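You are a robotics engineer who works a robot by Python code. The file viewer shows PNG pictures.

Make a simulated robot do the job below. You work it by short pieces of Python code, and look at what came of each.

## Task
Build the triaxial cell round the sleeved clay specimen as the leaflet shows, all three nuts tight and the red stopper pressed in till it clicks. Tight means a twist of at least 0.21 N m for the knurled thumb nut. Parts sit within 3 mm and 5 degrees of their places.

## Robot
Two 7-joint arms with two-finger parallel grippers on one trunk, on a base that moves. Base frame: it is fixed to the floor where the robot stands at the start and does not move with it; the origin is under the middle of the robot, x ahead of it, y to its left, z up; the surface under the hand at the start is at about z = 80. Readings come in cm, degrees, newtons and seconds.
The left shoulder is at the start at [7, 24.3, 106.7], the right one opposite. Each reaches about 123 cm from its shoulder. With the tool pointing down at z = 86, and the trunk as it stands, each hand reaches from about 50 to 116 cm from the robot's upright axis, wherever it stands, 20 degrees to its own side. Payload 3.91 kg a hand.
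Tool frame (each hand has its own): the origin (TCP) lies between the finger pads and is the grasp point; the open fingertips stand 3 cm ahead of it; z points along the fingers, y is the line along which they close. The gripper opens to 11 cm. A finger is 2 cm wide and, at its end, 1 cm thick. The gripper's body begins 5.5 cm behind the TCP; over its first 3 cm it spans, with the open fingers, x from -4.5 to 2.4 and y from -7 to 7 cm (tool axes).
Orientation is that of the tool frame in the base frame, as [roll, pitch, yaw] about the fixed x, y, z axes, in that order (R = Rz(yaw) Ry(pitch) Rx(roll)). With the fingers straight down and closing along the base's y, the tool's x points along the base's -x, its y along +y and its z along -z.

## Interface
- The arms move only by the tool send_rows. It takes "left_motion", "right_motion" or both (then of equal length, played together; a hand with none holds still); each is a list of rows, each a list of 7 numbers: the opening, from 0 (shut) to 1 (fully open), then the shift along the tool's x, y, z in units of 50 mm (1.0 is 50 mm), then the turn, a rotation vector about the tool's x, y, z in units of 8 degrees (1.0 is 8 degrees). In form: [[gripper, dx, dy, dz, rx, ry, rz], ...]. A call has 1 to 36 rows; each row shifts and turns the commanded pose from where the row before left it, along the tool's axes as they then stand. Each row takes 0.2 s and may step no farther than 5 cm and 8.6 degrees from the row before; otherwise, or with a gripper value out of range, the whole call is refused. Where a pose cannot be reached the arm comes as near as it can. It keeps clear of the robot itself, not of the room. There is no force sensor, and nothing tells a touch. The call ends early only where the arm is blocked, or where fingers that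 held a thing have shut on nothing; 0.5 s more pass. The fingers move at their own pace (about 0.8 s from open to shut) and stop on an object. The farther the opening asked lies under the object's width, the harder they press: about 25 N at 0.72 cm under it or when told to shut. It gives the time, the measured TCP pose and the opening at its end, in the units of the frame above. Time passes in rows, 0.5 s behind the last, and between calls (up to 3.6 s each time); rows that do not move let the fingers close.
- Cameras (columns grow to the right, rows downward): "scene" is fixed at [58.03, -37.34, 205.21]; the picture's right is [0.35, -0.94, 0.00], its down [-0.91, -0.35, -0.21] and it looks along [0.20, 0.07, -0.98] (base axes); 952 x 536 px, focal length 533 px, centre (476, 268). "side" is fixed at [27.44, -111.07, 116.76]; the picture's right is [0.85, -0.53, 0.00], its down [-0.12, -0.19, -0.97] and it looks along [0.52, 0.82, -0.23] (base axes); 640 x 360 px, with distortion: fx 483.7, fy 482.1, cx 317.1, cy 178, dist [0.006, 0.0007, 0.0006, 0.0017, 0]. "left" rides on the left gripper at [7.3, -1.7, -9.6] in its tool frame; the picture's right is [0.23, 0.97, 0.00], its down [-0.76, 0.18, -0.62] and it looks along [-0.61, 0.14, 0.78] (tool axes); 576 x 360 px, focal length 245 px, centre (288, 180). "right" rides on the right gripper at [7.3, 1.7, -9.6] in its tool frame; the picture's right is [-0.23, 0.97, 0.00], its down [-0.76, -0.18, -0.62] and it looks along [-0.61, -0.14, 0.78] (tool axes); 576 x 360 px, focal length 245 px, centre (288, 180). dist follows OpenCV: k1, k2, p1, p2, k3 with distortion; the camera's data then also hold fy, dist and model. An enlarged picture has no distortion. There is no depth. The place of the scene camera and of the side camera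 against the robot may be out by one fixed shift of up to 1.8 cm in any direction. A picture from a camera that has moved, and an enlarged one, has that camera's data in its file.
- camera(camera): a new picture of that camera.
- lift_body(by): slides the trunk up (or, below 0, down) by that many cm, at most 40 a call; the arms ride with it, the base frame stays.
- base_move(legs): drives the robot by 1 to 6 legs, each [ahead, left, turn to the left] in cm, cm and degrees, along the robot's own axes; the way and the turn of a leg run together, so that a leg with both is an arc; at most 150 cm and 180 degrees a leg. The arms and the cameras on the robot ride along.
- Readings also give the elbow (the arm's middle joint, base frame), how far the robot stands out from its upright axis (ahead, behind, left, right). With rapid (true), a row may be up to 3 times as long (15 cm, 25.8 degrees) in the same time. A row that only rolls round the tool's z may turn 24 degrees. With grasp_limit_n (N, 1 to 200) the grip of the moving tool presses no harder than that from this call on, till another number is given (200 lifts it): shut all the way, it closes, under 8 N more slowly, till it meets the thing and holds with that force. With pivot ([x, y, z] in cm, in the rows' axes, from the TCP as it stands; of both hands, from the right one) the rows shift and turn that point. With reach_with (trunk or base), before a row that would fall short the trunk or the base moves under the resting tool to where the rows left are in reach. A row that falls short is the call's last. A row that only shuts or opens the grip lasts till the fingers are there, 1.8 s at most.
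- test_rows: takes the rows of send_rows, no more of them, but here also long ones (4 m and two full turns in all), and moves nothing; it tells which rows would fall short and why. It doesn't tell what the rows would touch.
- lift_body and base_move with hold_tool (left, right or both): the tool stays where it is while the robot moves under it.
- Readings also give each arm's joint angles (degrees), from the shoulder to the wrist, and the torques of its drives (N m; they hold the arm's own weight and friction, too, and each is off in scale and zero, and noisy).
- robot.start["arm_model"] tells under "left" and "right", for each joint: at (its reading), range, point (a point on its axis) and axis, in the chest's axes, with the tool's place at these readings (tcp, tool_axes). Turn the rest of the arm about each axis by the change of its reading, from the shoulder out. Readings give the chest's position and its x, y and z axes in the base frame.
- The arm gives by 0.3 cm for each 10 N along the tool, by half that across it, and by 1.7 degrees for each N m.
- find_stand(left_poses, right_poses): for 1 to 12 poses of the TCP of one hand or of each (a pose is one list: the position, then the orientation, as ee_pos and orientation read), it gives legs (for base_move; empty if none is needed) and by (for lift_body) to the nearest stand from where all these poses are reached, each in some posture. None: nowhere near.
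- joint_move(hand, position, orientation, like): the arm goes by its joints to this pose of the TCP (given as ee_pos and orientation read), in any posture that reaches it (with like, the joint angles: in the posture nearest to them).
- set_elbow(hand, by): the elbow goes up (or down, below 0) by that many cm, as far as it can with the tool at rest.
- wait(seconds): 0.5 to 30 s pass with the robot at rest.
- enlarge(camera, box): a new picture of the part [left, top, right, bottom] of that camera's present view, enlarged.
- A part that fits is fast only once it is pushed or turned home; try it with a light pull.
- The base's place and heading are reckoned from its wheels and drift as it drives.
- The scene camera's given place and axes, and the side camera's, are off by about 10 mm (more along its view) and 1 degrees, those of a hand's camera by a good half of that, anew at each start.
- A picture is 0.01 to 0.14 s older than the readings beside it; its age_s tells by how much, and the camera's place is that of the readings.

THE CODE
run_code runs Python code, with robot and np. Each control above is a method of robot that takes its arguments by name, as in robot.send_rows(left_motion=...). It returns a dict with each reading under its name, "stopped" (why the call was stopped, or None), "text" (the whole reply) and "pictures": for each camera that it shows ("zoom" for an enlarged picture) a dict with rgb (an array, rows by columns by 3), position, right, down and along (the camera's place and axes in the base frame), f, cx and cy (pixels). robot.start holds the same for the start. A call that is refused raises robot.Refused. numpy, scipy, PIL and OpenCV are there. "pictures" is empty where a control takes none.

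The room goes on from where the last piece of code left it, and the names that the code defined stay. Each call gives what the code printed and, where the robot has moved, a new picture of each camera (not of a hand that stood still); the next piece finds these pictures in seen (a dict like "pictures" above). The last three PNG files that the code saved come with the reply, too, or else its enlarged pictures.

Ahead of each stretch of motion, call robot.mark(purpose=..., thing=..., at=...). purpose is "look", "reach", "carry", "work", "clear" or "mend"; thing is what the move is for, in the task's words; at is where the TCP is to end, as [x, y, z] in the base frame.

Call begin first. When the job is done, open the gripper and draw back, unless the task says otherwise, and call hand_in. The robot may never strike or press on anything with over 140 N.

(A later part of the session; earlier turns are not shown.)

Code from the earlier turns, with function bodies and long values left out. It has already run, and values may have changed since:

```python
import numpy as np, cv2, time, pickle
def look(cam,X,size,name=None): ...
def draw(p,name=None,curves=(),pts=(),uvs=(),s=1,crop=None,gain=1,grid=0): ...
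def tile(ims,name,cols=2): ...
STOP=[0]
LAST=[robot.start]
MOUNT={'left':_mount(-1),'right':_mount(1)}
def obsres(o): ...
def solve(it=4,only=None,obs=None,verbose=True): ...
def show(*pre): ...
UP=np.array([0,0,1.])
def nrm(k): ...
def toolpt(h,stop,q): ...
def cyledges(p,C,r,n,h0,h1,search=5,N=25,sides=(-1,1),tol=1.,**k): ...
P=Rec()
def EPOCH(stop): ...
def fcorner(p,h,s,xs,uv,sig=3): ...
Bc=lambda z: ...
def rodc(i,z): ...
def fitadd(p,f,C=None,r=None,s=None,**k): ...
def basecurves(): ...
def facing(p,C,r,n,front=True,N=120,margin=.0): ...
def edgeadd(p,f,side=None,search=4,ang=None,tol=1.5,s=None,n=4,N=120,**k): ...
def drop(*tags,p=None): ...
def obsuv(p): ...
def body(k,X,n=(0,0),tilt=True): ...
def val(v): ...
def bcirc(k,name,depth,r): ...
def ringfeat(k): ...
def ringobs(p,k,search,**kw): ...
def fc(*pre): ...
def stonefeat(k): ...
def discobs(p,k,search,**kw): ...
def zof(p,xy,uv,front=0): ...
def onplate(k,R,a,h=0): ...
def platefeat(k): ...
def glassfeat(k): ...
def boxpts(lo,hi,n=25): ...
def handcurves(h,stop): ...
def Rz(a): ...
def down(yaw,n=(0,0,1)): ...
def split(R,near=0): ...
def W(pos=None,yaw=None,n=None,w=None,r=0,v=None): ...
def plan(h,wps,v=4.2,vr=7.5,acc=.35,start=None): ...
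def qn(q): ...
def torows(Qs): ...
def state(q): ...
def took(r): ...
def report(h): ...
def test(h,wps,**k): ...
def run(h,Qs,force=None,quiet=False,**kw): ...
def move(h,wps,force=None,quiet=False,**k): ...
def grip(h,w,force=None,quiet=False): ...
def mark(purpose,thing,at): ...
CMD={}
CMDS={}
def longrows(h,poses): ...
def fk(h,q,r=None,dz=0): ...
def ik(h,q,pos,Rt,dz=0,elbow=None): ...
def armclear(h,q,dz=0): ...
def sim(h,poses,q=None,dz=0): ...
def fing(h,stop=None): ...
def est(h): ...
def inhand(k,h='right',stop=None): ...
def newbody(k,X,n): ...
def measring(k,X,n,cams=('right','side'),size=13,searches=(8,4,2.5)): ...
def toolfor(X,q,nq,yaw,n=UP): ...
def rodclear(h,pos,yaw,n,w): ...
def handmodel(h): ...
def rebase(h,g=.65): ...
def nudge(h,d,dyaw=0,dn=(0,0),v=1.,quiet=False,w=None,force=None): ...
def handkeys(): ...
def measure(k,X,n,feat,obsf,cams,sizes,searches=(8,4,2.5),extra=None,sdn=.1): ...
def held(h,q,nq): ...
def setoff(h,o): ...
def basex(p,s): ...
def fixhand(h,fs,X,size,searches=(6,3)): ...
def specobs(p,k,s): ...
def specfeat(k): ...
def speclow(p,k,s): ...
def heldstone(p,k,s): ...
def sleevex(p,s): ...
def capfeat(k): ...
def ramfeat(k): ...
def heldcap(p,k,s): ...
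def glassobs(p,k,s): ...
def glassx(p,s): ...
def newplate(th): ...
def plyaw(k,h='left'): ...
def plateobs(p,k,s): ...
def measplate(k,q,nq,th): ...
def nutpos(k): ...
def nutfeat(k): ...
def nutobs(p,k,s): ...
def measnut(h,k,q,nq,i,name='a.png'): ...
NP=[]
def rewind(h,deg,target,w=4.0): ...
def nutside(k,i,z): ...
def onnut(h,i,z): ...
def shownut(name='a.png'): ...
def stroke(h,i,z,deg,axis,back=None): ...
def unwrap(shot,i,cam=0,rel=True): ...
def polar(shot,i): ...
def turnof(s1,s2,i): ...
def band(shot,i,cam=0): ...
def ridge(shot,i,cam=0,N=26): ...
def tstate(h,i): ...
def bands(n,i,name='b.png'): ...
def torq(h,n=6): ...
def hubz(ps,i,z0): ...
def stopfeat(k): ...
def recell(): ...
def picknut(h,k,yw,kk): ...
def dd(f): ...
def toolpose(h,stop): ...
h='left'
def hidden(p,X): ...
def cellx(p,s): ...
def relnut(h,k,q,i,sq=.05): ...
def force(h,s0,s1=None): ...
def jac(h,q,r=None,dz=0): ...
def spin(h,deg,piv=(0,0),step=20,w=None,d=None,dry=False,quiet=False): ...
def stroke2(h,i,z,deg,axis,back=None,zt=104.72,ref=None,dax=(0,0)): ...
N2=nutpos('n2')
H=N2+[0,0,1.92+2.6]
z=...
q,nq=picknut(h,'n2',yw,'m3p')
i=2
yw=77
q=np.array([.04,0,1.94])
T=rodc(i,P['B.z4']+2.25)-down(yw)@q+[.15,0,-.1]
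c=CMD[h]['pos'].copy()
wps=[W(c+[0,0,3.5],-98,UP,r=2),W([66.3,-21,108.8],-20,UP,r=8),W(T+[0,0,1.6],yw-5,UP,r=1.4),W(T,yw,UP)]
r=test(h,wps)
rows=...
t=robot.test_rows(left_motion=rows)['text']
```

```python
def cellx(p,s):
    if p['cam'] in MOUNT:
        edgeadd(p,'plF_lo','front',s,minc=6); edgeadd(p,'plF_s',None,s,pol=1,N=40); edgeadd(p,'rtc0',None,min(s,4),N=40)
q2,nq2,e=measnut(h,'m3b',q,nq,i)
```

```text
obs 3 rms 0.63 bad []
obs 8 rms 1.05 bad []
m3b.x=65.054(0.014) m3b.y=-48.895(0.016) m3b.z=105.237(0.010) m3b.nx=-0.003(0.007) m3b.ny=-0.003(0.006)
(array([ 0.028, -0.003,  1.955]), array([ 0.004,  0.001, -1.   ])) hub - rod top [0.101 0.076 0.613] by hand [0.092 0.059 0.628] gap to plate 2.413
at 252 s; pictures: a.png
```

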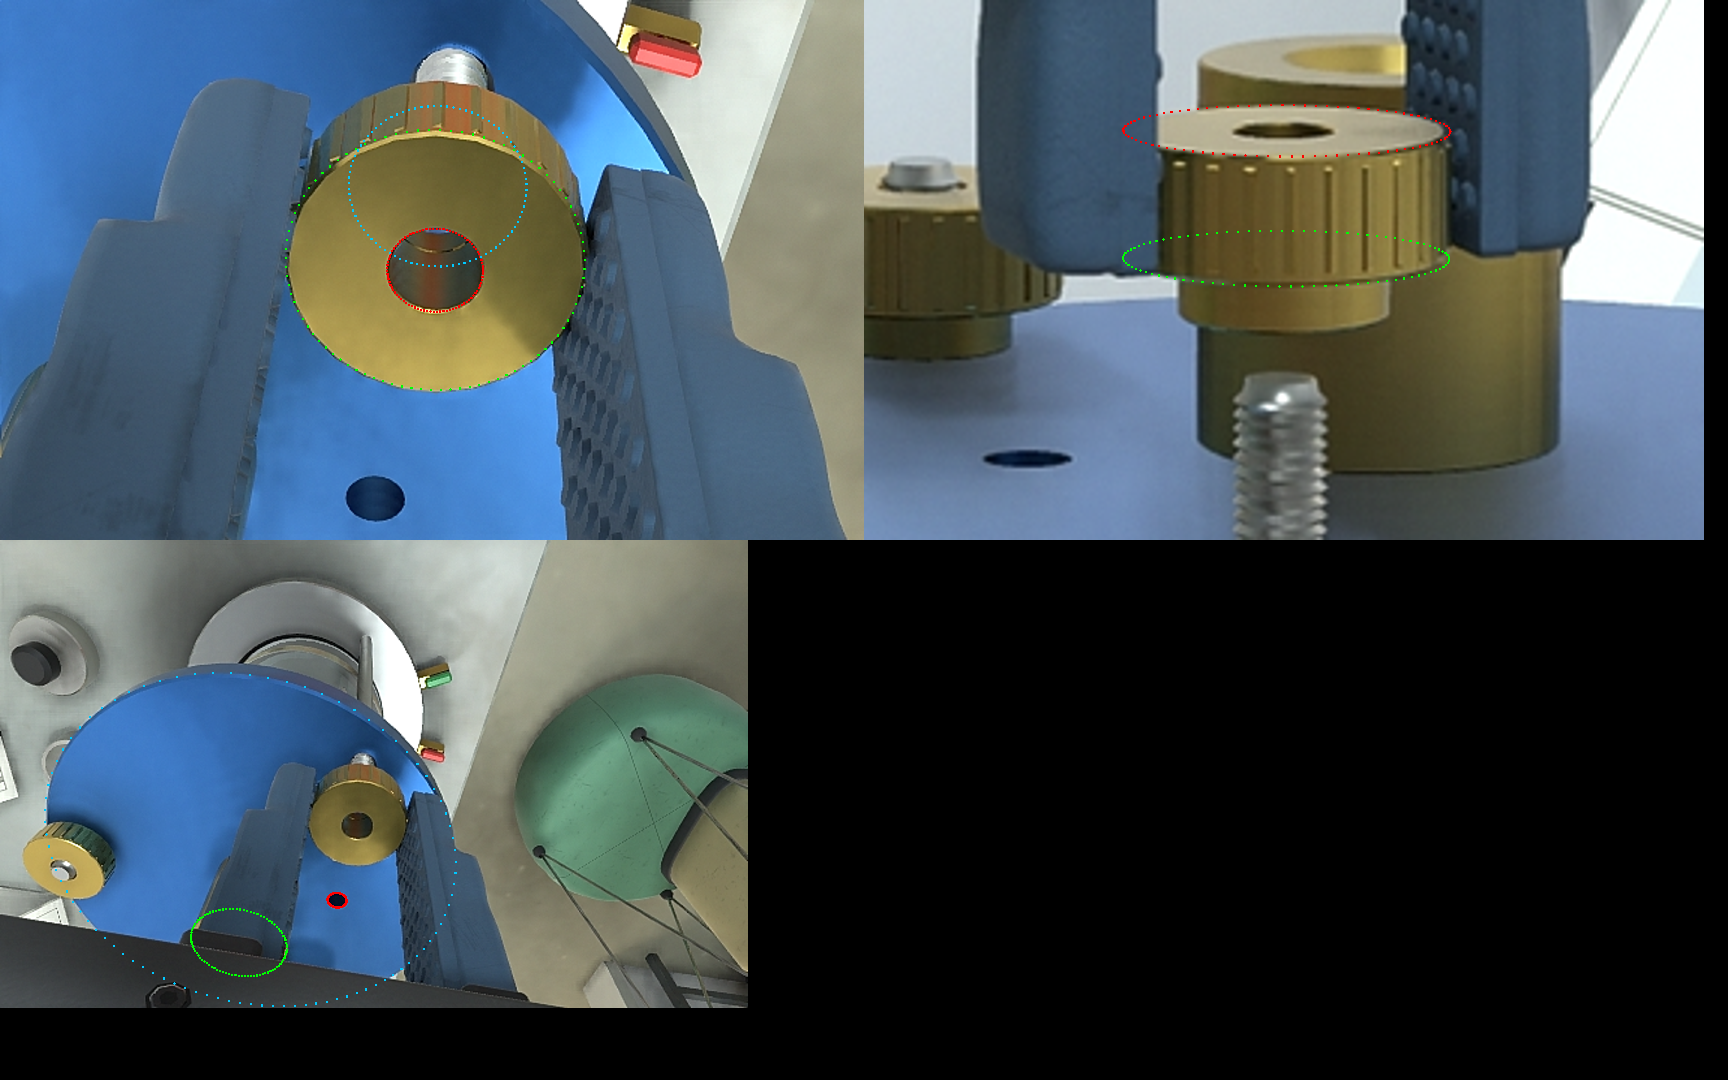

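```python
c=CMD[h]['pos'].copy()
move(h,[W(c+[-.075,-.055,-.35],r=.15),W(c+[-.075,-.055,-1.95])],v=.45,acc=.6)
qq,z=onnut(h,2,103.37); force(h,[117]); shownut()
```

```text
stop 118 t 253.3 stopped: None | w 2.69 chest [0.72, -0.77, 106.53] base [-0.05, -0.41, -5.7]
 cmd [ 65.042 -48.982 105.164] 77.0 [0. 0.] | read-cmd [0.018 0.132 0.116] -0.4 [-0.023 -0.097] | cam-cmd [-0.036  0.036  0.059] -0.29 [-0.024 -0.023]
 q [111.6, -14.7, -96.4, 64.9, 113.5, -88.0, 160.6] tau [65.54, 14.76, 22.54, -9.05, -0.12, -0.75, -0.09] elbow [55.09, 1.35, 125.24]
nut top 103.390 gap 0.566 in hand [0.005 0.003 1.981] tcp-cmd [-0.08   0.019  0.206]
force on hand [-1.2  1.7 -0.5] dtau [ 0.99 -0.03  0.99  0.5  -0.48  0.33 -0.02]
at 253 s; pictures: scene, left, side, a.png
```

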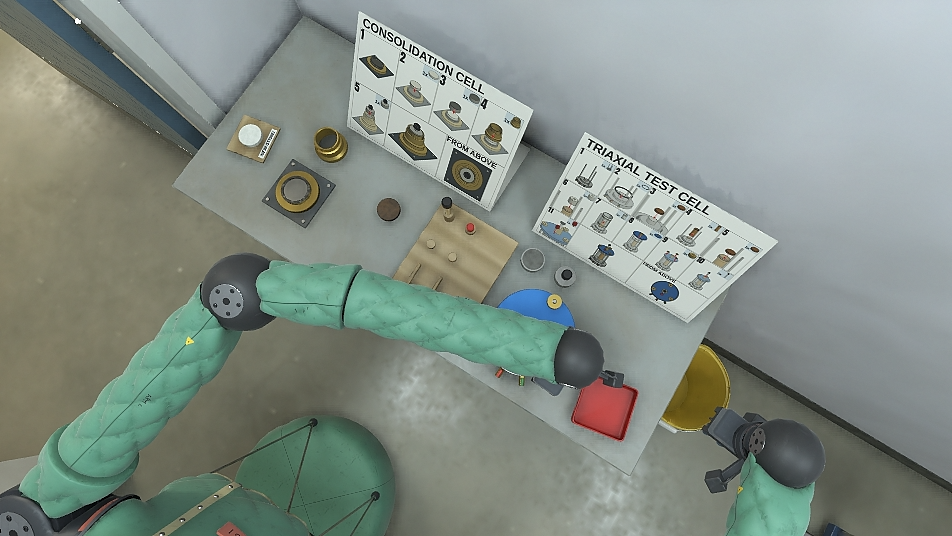

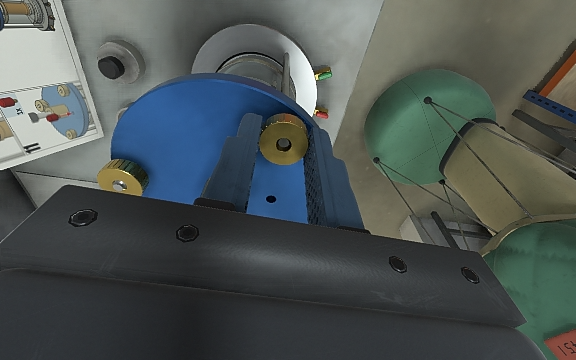

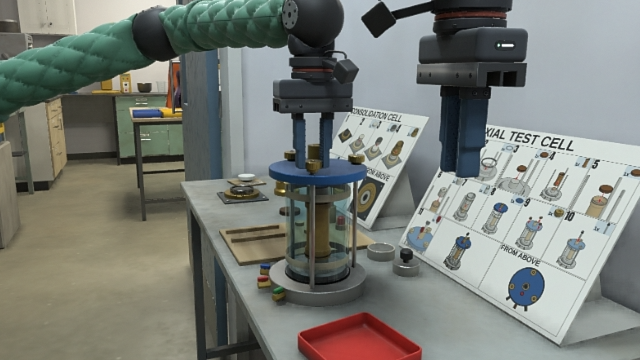

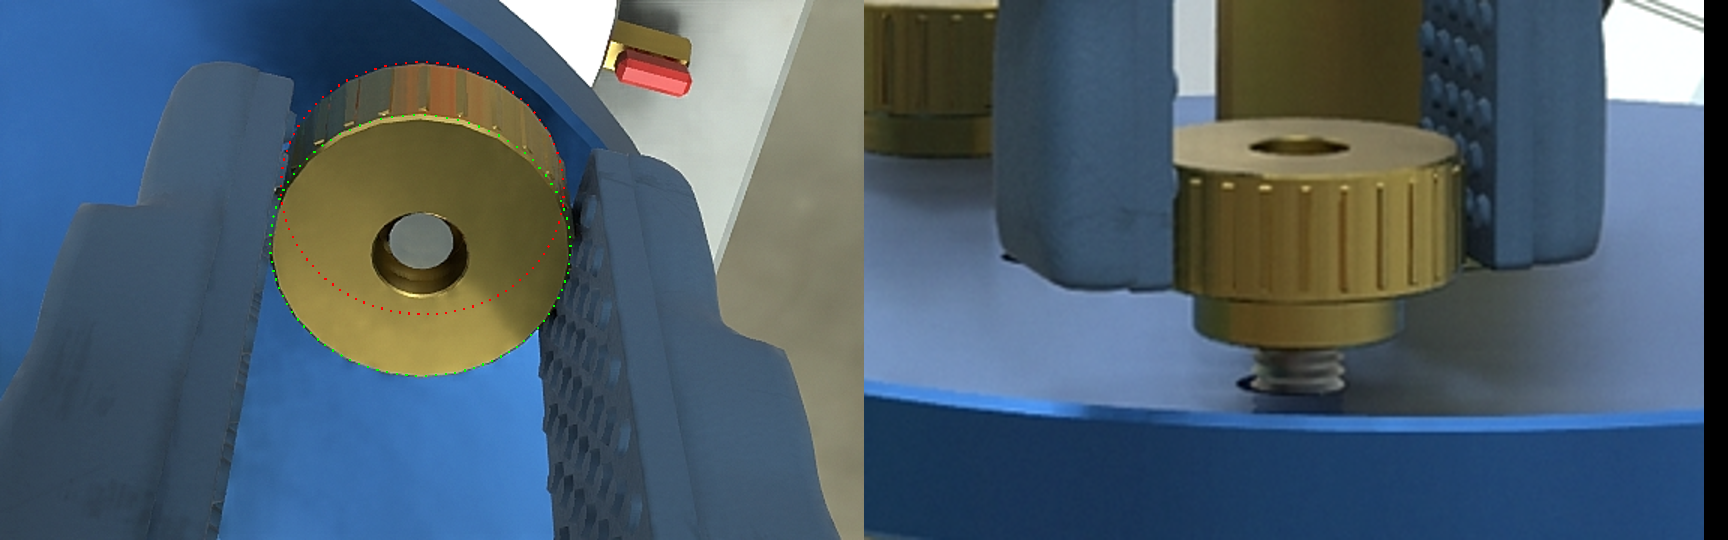

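```python
d=[0,.01,-.05]
t=spin(h,325,(.02,0),step=21,d=d,dry=True); print(t)
if 'every row' in t:
    mark('work','third thumb nut',CMD[h]['pos'])
    spin(h,325,(.02,0),step=21,d=d); qq,z1=onnut(h,2,z-.11); print('advance',z-z1); adv=z-z1; z=z1; f=force(h,[117]); 
    if abs(adv-.113)<.03:
        axis=CMD[h]['pos'][:2]+(down(CMD[h]['yaw'])@[qq[0],0,0])[:2]+np.clip(f[:2]*.01,-.05,.05); print(axis)
        grip(h,4.0,quiet=True); qq,z2=onnut(h,2,z)
        if abs(z2-z)<.05:
            spin(h,-326,step=23,d=np.r_[axis,104.62]-CMD[h]['pos']); qq,z=onnut(h,2,z); force(h,[117])
    shownut()
```

```text
every row is in reach
stop 119 t 257.1 stopped: None | w 2.69 chest [0.75, -0.74, 106.55] base [-0.05, -0.41, -5.7]
 cmd [ 65.03  -48.973 105.114] -248.0 [0. 0.] | read-cmd [0.12  0.043 0.026] 0.1 [ 0.168 -0.148] | cam-cmd [-0.102  0.119  0.07 ] 0.12 [ 0.023 -0.121]
 q [100.0, -15.1, -80.8, 64.9, 95.6, -99.7, -161.0] tau [67.82, 2.81, 24.48, -1.67, 0.13, -0.7, 0.19] elbow [57.61, 0.76, 116.25]
nut top 103.267 gap 0.443 in hand [-0.011  0.005  2.001] tcp-cmd [-0.063 -0.005  0.153]
advance 0.12297571374756444
force on hand [ 6.6  4.6 -2.3] dtau [  3.27 -11.98   2.93   7.88  -0.23   0.38   0.26]
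[ 65.076 -48.916]
nut top 103.280 gap 0.456 in hand [ 0.054 -0.056  2.083] tcp-cmd [-0.148  0.045  0.248]
stop 121 t 261.9 stopped: None | w 4.01 chest [0.73, -0.77, 106.55] base [-0.04, -0.42, -5.7]
 cmd [ 65.076 -48.916 104.62 ] 78.0 [0. 0.] | read-cmd [-0.066  0.146  0.22 ] 0.2 [-0.273  0.159] | cam-cmd [-0.214  0.152  0.146] 0.12 [-0.321  0.258]
 q [111.1, -14.3, -96.2, 66.0, 112.7, -87.5, 162.7] tau [66.0, 13.96, 23.04, -9.93, 0.06, -1.18, 0.11] elbow [55.49, 1.92, 124.99]
nut top 103.279 gap 0.455 in hand [ 0.121 -0.196  1.606] tcp-cmd [-0.294  0.117  0.264]
force on hand [-0.3  0.  -2.1] dtau [ 1.45 -0.83  1.49 -0.38 -0.3  -0.1   0.18]
at 262 s; pictures: scene, left, side, a.png
```

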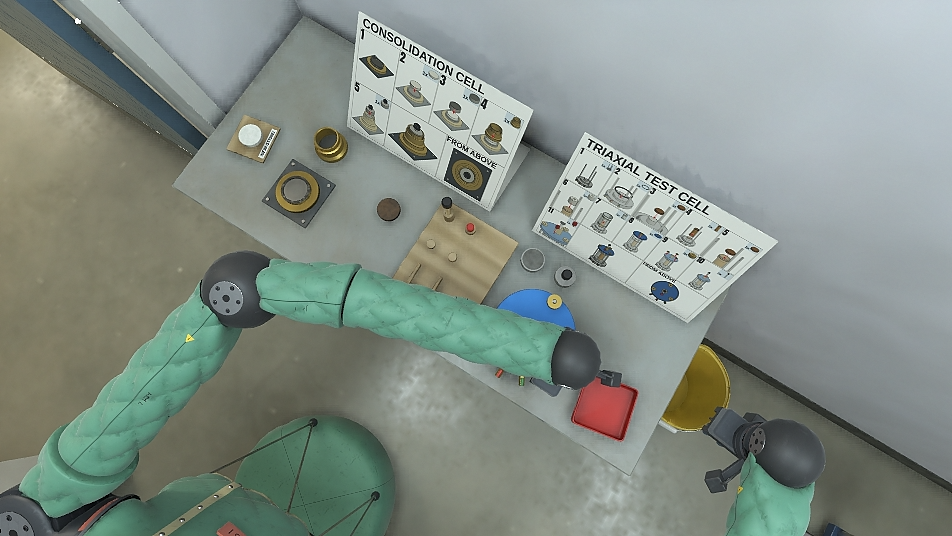

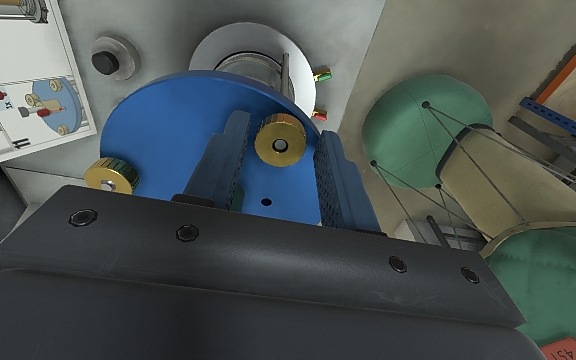

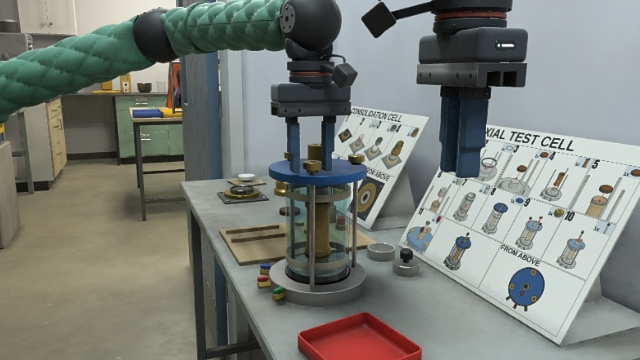

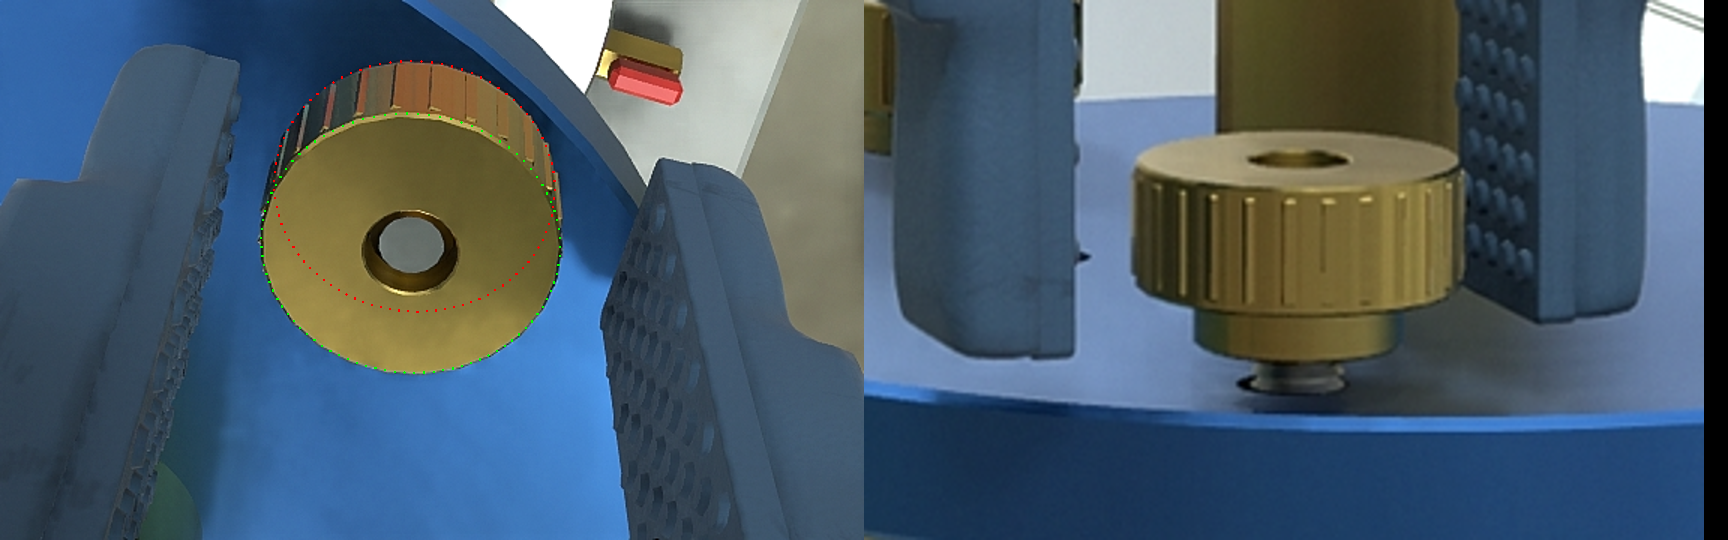

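```python
def grip2(h,d,w1=3.5):
    c=CMD[h]; d=np.asarray(d,float); R0=down(c['yaw'],c['n'])
    r=robot.send_rows(**{h+'_motion':[[w1/11,*map(float,R0.T@d/5),0,0,0],[0,0,0,0,0,0,0]]}); took(r); c.update(pos=c['pos']+d,w=0.); CMDS[STOP[0]]={k:dict(v) for k,v in CMD.items()}
    if r['stopped']: print(r['text']); raise RuntimeError('stopped')
def stroke3(h,i,q,z,deg,back,zt,dz=0,step=21):
    c=CMD[h]; e=down(c['yaw'],c['n'])@[q[0],q[1],0]
    if np.hypot(*e[:2])>.1 or dz: grip2(h,.6*e+[0,0,dz])
    else: grip(h,0,quiet=True)
    q,z0=onnut(h,i,z); print('w',LAST[0][h+'_width']); pv=c['pos']+down(c['yaw'],c['n'])@[q[0],0,0]; AX.append(pv[:2]); axis=np.mean(AX[-3:],0); print('axis',pv[:2],axis)
    spin(h,deg,(q[0],0),step=step,d=np.r_[np.clip(axis-pv[:2],-.06,.06),-.04]); q,z1=onnut(h,i,z0-deg/360*.125); print('advance %.3f of %.3f'%(z0-z1,deg/360*.125))
    if z0-z1<deg/360*.125-.035: return q,z1,False
    if back:
        grip(h,4.0,quiet=True); spin(h,-back,step=23,d=np.r_[axis,zt]-c['pos']); q,z1=onnut(h,i,z1)
    return q,z1,abs(q[1])<.25 and abs(q[0])<.3
AX=[np.array([65.1,-48.98])]
for k in range(2):
    qq,z,ok=stroke3(h,2,qq,z,326,326,104.52,dz=-.1 if k==0 else 0)
    if not ok: break
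print(ok); shownut()
```

```text
nut top 103.278 gap 0.454 in hand [0.117 0.002 1.524] tcp-cmd [-0.198  0.161  0.282]
w 2.61
axis [ 65.152 -49.126] [ 65.126 -49.053]
stop 123 t 266.4 stopped: None | w 2.54 chest [0.75, -0.76, 106.57] base [-0.04, -0.41, -5.7]
 cmd [ 65.082 -48.958 104.48 ] -248.0 [0. 0.] | read-cmd [-0.212  0.288  0.07 ] -0.2 [0. 0.] | cam-cmd [-0.207  0.147  0.092] -0.18 [0.054 0.115]
 q [99.4, -14.6, -80.8, 65.7, 95.2, -99.4, -160.9] tau [70.21, 7.0, 25.9, -3.72, -0.53, -1.11, 0.34] elbow [58.21, 1.14, 115.7]
nut top 103.162 gap 0.338 in hand [0.197 0.008 1.492] tcp-cmd [-0.189  0.18   0.174]
advance 0.116 of 0.113
stop 125 t 270.8 stopped: None | w 4.04 chest [0.87, -0.91, 106.68] base [-0.04, -0.41, -5.7]
 cmd [ 65.126 -49.053 104.52 ] 78.0 [0. 0.] | read-cmd [-0.026  0.203  0.05 ] 0.3 [-0.253  0.257] | cam-cmd [-0.111  0.247  0.094] 0.2 [-0.343  0.266]
 q [110.6, -14.5, -95.9, 65.6, 112.1, -87.7, 162.7] tau [67.73, 13.31, 23.3, -9.21, -0.03, -1.09, 0.38] elbow [55.57, 1.54, 124.41]
nut top 103.162 gap 0.337 in hand [0.019 0.075 1.47 ] tcp-cmd [-0.099  0.097  0.112]
nut top 103.163 gap 0.339 in hand [0.057 0.007 1.508] tcp-cmd [-0.157  0.146  0.151]
w 2.68
axis [ 65.114 -49.109] [ 65.122 -49.072]
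stop 127 t 275.1 stopped: None | w 2.53 chest [0.79, -0.92, 106.59] base [-0.04, -0.42, -5.7]
 cmd [ 65.101 -49.019 104.48 ] -248.0 [0. 0.] | read-cmd [-0.141  0.209 -0.02 ] -0.2 [ 0.074 -0.186] | cam-cmd [-0.208  0.239  0.031] -0.2 [ 0.206 -0.236]
 q [99.4, -14.8, -80.8, 65.4, 95.2, -99.5, -161.0] tau [69.86, 7.08, 26.93, -5.58, -0.74, -1.0, 0.31] elbow [57.97, 1.02, 115.78]
nut top 103.056 gap 0.232 in hand [0.105 0.008 1.515] tcp-cmd [-0.169  0.147  0.092]
advance 0.107 of 0.113
stop 129 t 279.5 stopped: None | w 4.01 chest [0.8, -0.88, 106.59] base [-0.04, -0.42, -5.7]
 cmd [ 65.097 -49.038 104.48 ] 78.0 [0. 0.] | read-cmd [-0.077  0.118  0.11 ] -0.0 [-0.119 -0.077] | cam-cmd [-0.052  0.04   0.037] 0.07 [-0.059  0.1  ]
 q [110.9, -14.6, -96.3, 65.3, 112.7, -87.8, 162.2] tau [66.44, 16.45, 23.16, -8.11, 0.34, -1.06, 0.08] elbow [55.79, 1.45, 124.34]
nut top 103.053 gap 0.229 in hand [0.038 0.058 1.637] tcp-cmd [-0.076  0.1    0.211]
True
at 279 s; pictures: scene, side, a.png
```

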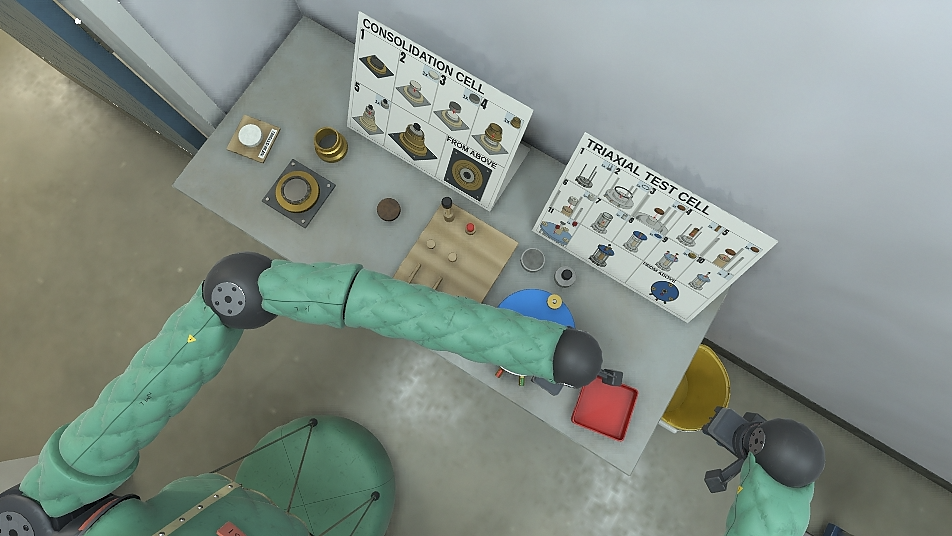

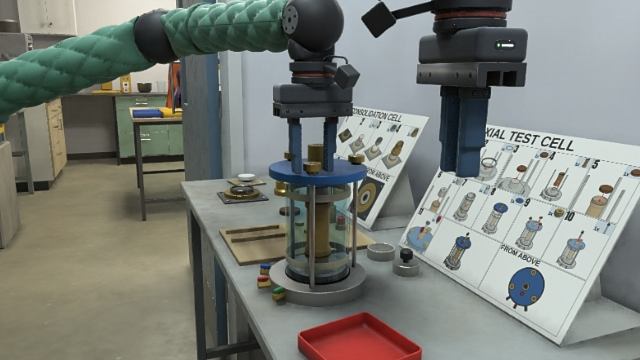

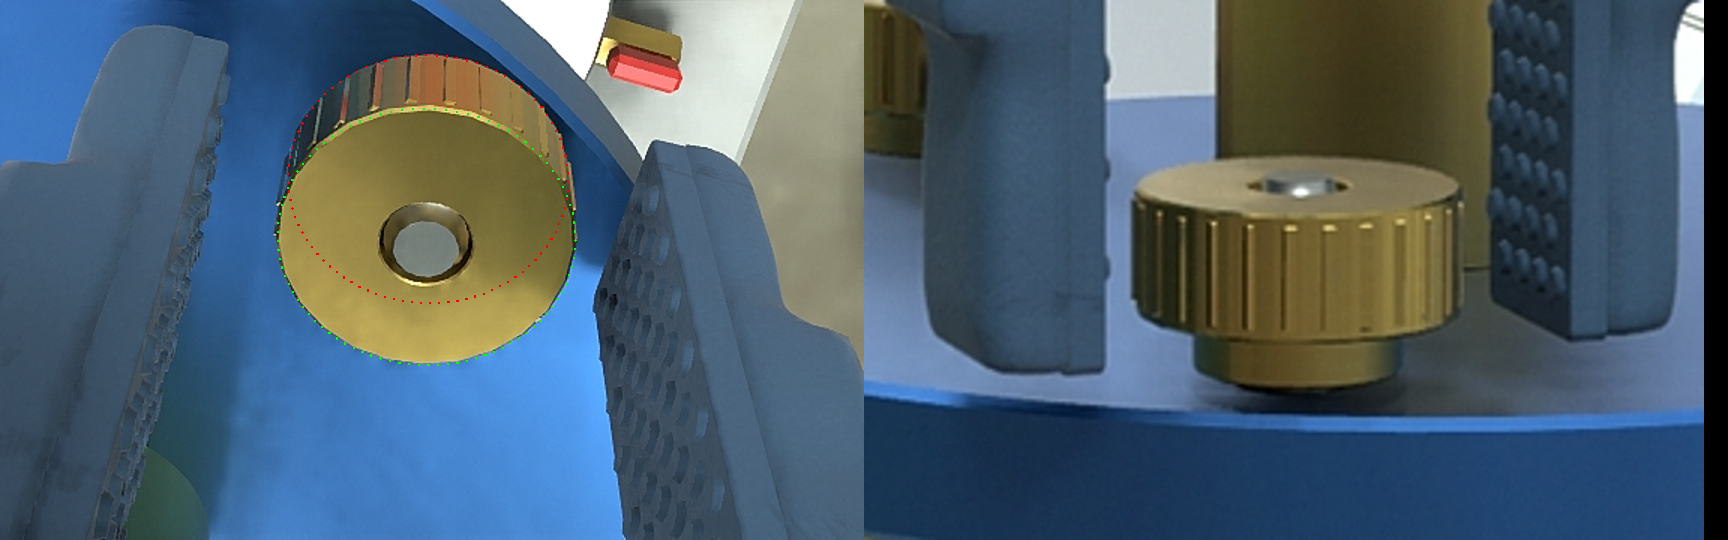

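```python
qq,z,ok=stroke3(h,2,qq,z,326,326,104.54); g=hubz(NP[1],2,z-1.6)-P['plF.z']; print(ok,g)
if ok:
    qq,z,ok=stroke3(h,2,qq,z,175,None,None,step=18); tstate(h,2); print(hubz(NP[1],2,z-1.6)-P['plF.z'])
shownut()
```

```text
nut top 103.052 gap 0.228 in hand [0.029 0.016 1.631] tcp-cmd [-0.115  0.096  0.204]
w 2.66
axis [ 65.091 -49.066] [ 65.119 -49.1  ]
stop 131 t 283.9 stopped: None | w 2.53 chest [0.93, -0.94, 106.53] base [-0.04, -0.42, -5.7]
 cmd [ 65.108 -49.074 104.44 ] -248.0 [0. 0.] | read-cmd [-0.198  0.184  0.08 ] -0.3 [-0.093 -0.037] | cam-cmd [-0.239  0.159  0.173] -0.24 [-0.113 -0.015]
 q [99.3, -14.9, -80.7, 65.5, 94.9, -99.4, -161.0] tau [70.84, 7.08, 26.85, -0.94, 0.63, -1.55, 0.1] elbow [57.87, 0.92, 115.76]
nut top 102.951 gap 0.127 in hand [-0.038  0.004  1.65 ] tcp-cmd [-0.136  0.073  0.161]
advance 0.102 of 0.113
stop 133 t 288.3 stopped: None | w 4.03 chest [0.94, -0.8, 106.51] base [-0.04, -0.42, -5.7]
 cmd [ 65.13  -49.136 104.5  ] 78.0 [0. 0.] | read-cmd [-0.14   0.206  0.16 ] 0.1 [-0.175  0.139] | cam-cmd [-0.075  0.096  0.126] 0.13 [-0.293  0.177]
 q [110.3, -14.6, -95.4, 65.4, 111.6, -88.2, 162.7] tau [66.74, 12.67, 22.79, -7.86, 0.1, -1.05, 0.34] elbow [55.96, 1.51, 124.11]
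nut top 102.943 gap 0.119 in hand [-0.122  0.035  1.74 ] tcp-cmd [-0.172  0.049  0.183]
True -0.03934135093061286
nut top 102.945 gap 0.121 in hand [-0.063  0.01   1.681] tcp-cmd [-0.172  0.032  0.126]
w 2.64
axis [ 65.138 -48.998] [ 65.114 -49.058]
stop 135 t 292.0 stopped: None | w 2.59 chest [0.92, -0.83, 106.49] base [-0.04, -0.42, -5.7]
 cmd [ 65.122 -48.995 104.46 ] -97.0 [0. 0.] | read-cmd [-0.112  0.085  0.11 ] 0.4 [-0.099  0.011] | cam-cmd [-0.135  0.11   0.088] 0.38 [-0.105 -0.104]
 q [102.4, -14.5, -84.9, 65.4, 99.6, -96.2, -9.8] tau [68.05, 11.62, 24.01, -5.45, -0.53, -1.18, 0.13] elbow [57.63, 1.41, 118.01]
nut top 102.897 gap 0.073 in hand [ 0.014 -0.007  1.676] tcp-cmd [-0.161  0.011  0.113]
advance 0.048 of 0.061
   >> yaw -96.6 lag 0.38 tau7 0.13 ridge abs 12.4 rel 12.1 w 2.59
-0.06996129062447665
at 292 s; pictures: scene, left, side, a.png
```

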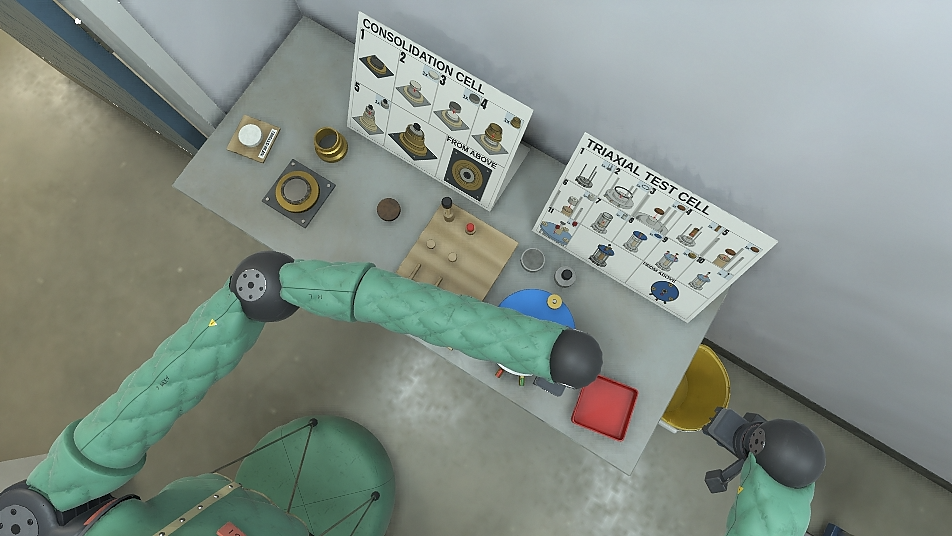

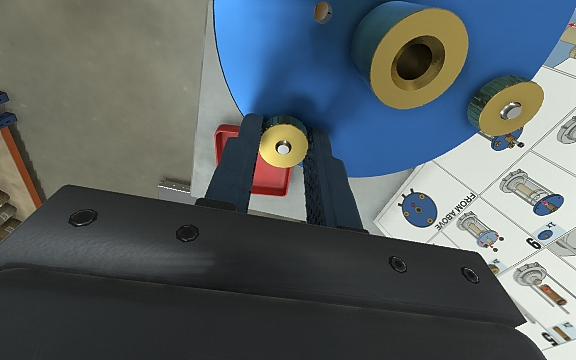

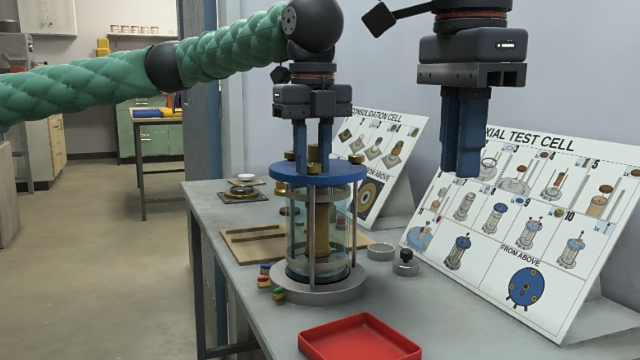

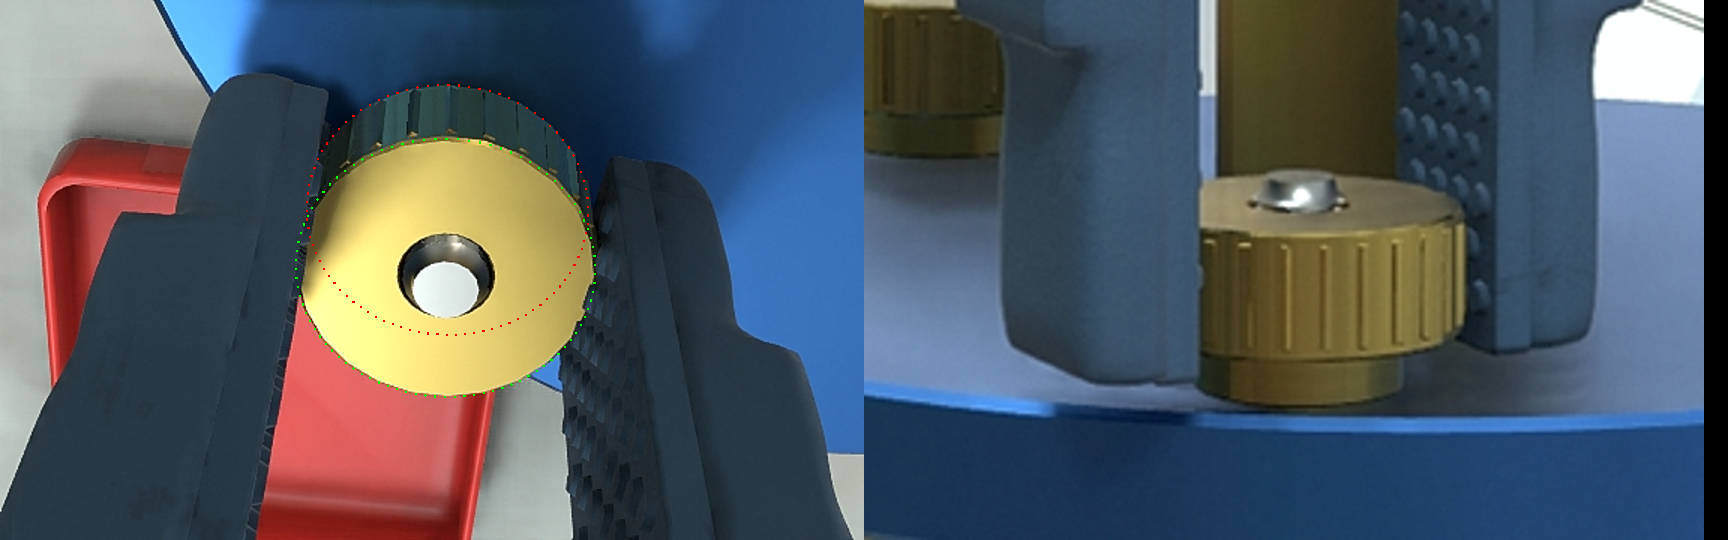

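```python
ps0=NP[1]
spin(h,50,(qq[0],0),step=6); qq,z=onnut(h,2,z); tstate(h,2)
tile([draw(p,s=4,crop=(220,140,430,260),gain=1.5) for p in (ps0,NP[1])],'a.png',1)
```

```text
stop 136 t 294.2 stopped: None | w 2.55 chest [1.0, -0.82, 106.58] base [-0.04, -0.42, -5.7]
 cmd [ 65.112 -48.989 104.46 ] -147.0 [0. 0.] | read-cmd [-0.062  0.119  0.13 ] 0.4 [-0.222 -0.027] | cam-cmd [-0.134  0.04   0.171] 0.33 [-0.269 -0.047]
 q [101.1, -14.6, -83.1, 65.5, 97.5, -97.6, -59.6] tau [67.11, 4.49, 23.36, 0.56, 1.2, -1.31, -0.32] elbow [57.85, 1.14, 117.11]
nut top 102.892 gap 0.068 in hand [-0.073  0.004  1.733] tcp-cmd [-0.103  0.065  0.165]
   >> yaw -146.7 lag 0.34 tau7 -0.32 ridge abs 3.0 rel 11.2 w 2.55
at 294 s; pictures: scene, left, side, a.png
```

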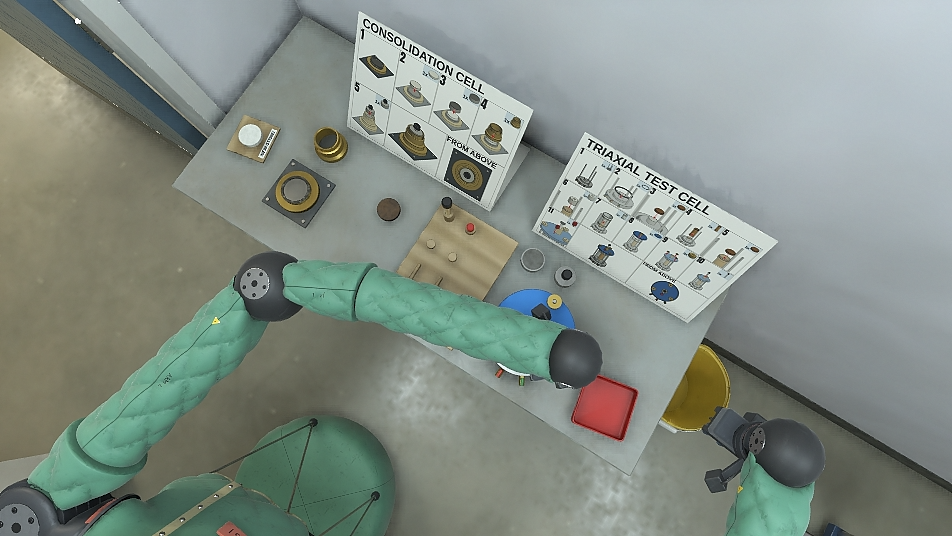

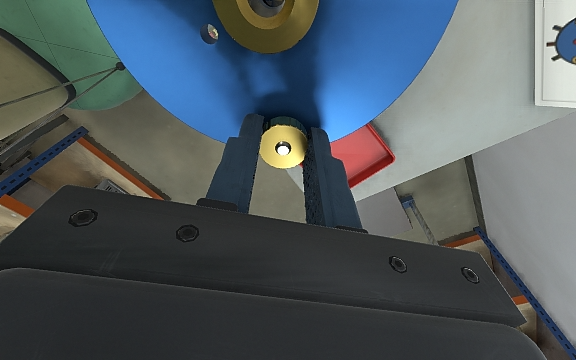

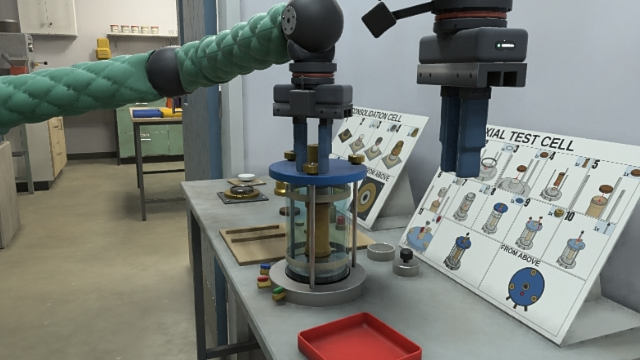

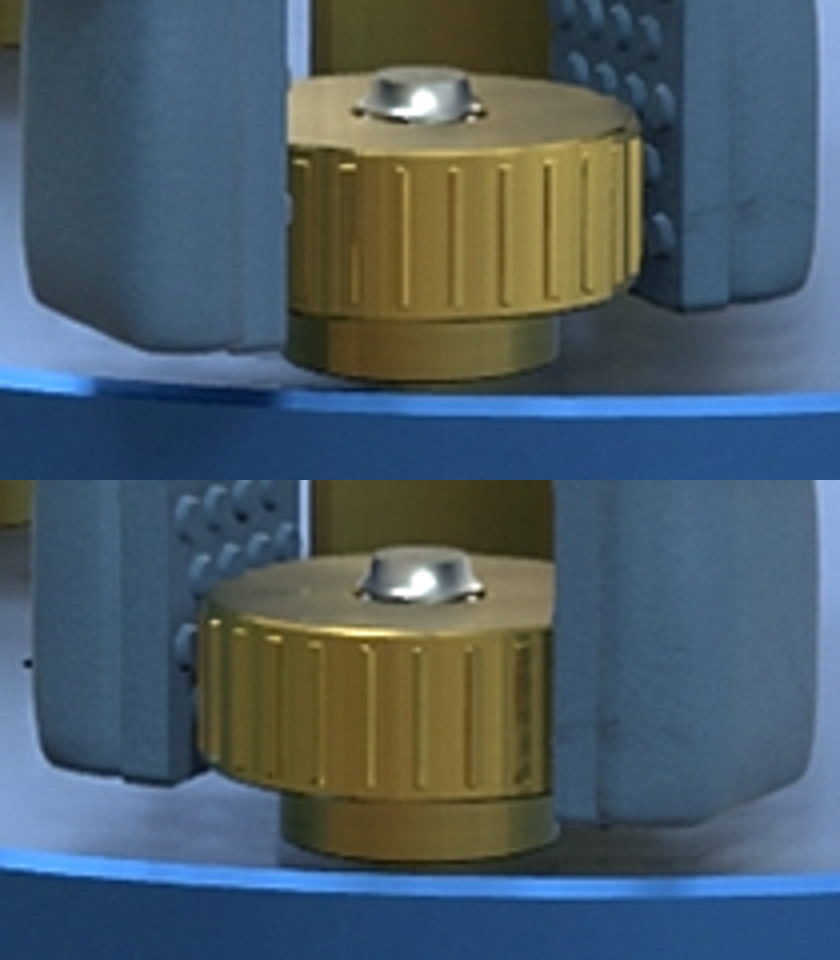

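```python
ps0=NP[1]
spin(h,11,(qq[0],0),step=4,d=[.04,.02,0]); qq,z=onnut(h,2,z); tstate(h,2)
tile([draw(p,s=4,crop=(220,140,430,260),gain=1.5) for p in (ps0,NP[1])],'a.png',1)
```

```text
stop 137 t 295.3 stopped: None | w 2.68 chest [0.96, -0.85, 106.62] base [-0.05, -0.42, -5.7]
 cmd [ 65.158 -48.981 104.46 ] -158.0 [0. 0.] | read-cmd [-0.158  0.081  0.13 ] 0.1 [-0.278 -0.113] | cam-cmd [-0.234  0.003 -0.009] 0.27 [-0.355 -0.153]
 q [101.1, -14.6, -83.2, 65.5, 97.5, -97.6, -70.8] tau [69.88, 6.95, 24.9, -1.34, 0.15, -1.5, 0.05] elbow [57.85, 1.14, 117.11]
nut top 102.892 gap 0.068 in hand [0.007 0.006 1.698] tcp-cmd [-0.219  0.013  0.13 ]
   >> yaw -157.7 lag 0.27 tau7 0.05 ridge abs 1.8 rel 7.2 w 2.68
at 295 s; pictures: scene, left, side, a.png
```

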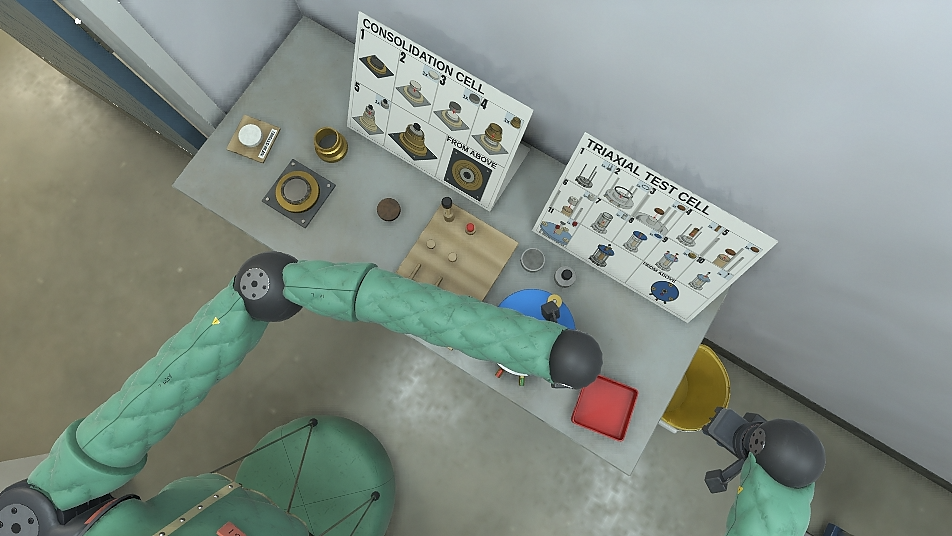

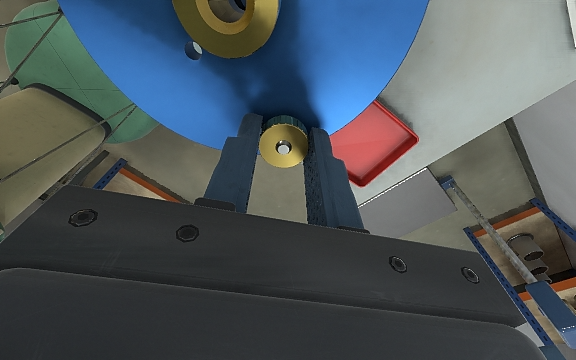

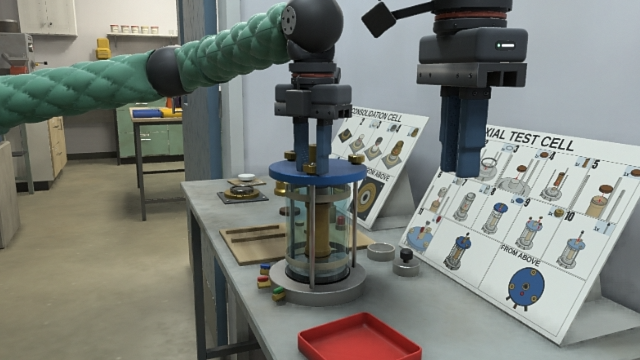

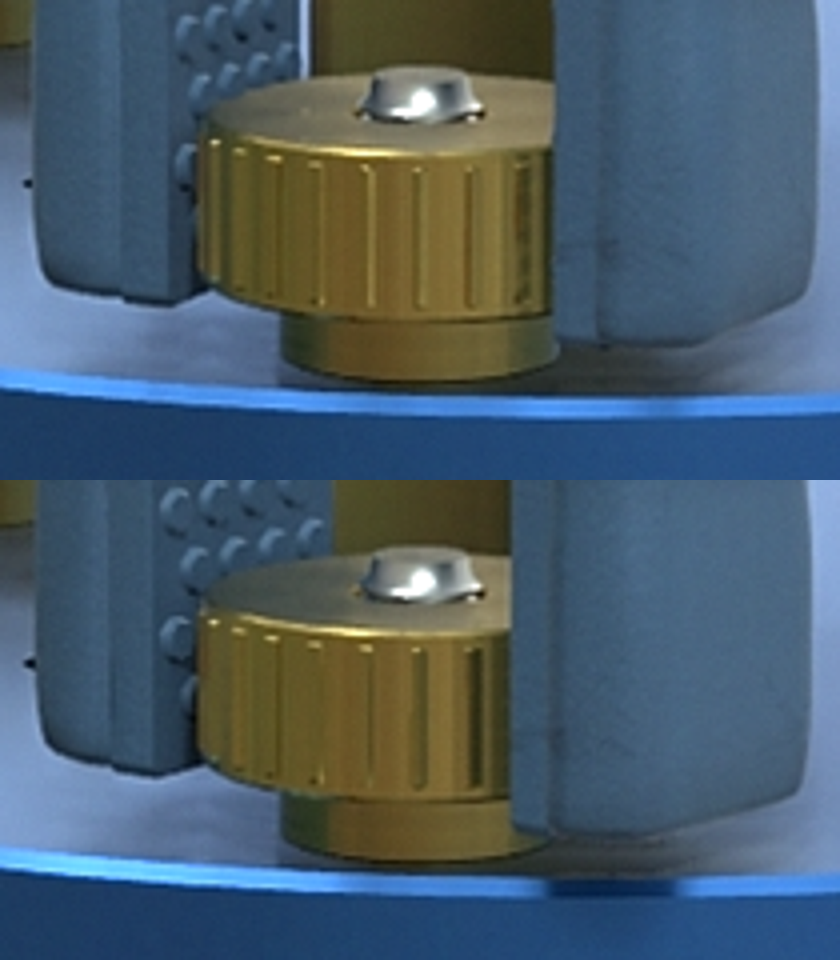

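```python
RM=P.v('ram'); yw=-55; H=RM+[0,0,3.9]+[-.25,-.1,.25]; print(RM,nrm('ram'))
def wp():
    c=CMD[h]['pos'].copy(); return [W(c+[0,0,5],-156,UP,w=4.2,r=1.5),W([84,-25,109],-75,UP,r=5),W(H+[0,0,3],yw,UP,r=2.5),W(H,yw,UP)]
r=test(h,wp())
if 'every row' in r['text']:
    mark('clear','third thumb nut',CMD[h]['pos']+[0,0,5]); grip(h,4.2,quiet=True); qq,z=onnut(h,2,z); tstate(h,2)
    rebase(h,.6)
    mark('reach','ram',RM+[0,0,.5]); move(h,wp(),vr=8.3)
    pc=recell()
    p1=fixhand(h,[('ram_k','front'),('ram_c','back')],RM-[0,0,3],10,searches=(12,4)); t,R=toolpose(h,STOP[0]); print(R.T@(RM-t))
    p2=look('side',RM,12)
    tile([draw(p1,curves=fc('ram'),s=1.6,gain=1.5),draw(pc,curves=fc('plF_hi','rtc','plF_s','plF_bush'),s=1),draw(p2,curves=fc('ram')+fing(h),s=1.45)],'a.png',2)
```

```text
[ 89.956 -17.038  92.831] [ 0.009 -0.015  1.   ]
19 rows: every row is in reach
nut top 102.885 gap 0.061 in hand [0.005 0.067 1.8  ] tcp-cmd [-0.238  0.072  0.225]
   >> yaw -158.0 lag -0.05 tau7 0.20 ridge abs 1.6 rel 7.3 w 4.16
 err [-0.238  0.072  0.225 -0.048 -0.258 -0.118] offset in all [-0.014  0.32   0.085 -0.333 -0.027 -0.33 ]
stop 139 t 300.6 stopped: None | w 4.16 chest [1.06, -0.59, 106.8] base [-0.04, -0.41, -5.7]
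 cmd [ 89.706 -17.138  96.981] -55.0 [0. 0.] | read-cmd [ 0.294 -0.122 -0.161] -0.5 [0.026 0.139] | cam-cmd [ 0.347 -0.149 -0.213] -0.41 [-0.086  0.117]
 q [97.2, 12.7, -90.7, 69.8, 96.0, -92.6, 7.5] tau [76.87, 0.33, 22.78, -2.65, 0.05, -1.07, 0.15] elbow [63.17, 26.51, 113.4]
rtc0 scene d [ 0.003 -0.004  0.   ] r 0.303 (0.302) n 40
rtc1 scene d [-0.001 -0.004  0.   ] r 0.305 (0.302) n 40
rtc2 scene d [ 0.003 -0.006  0.   ] r 0.303 (0.302) n 40
obs 7 rms 0.49 bad []
cell moved [ 0.001 -0.004  0.014 -0.006 -0.015 -0.045]
obs 2 rms 0.49 bad []
[0.269 0.061 3.925]
at 301 s; pictures: scene, left, side, a.png
```

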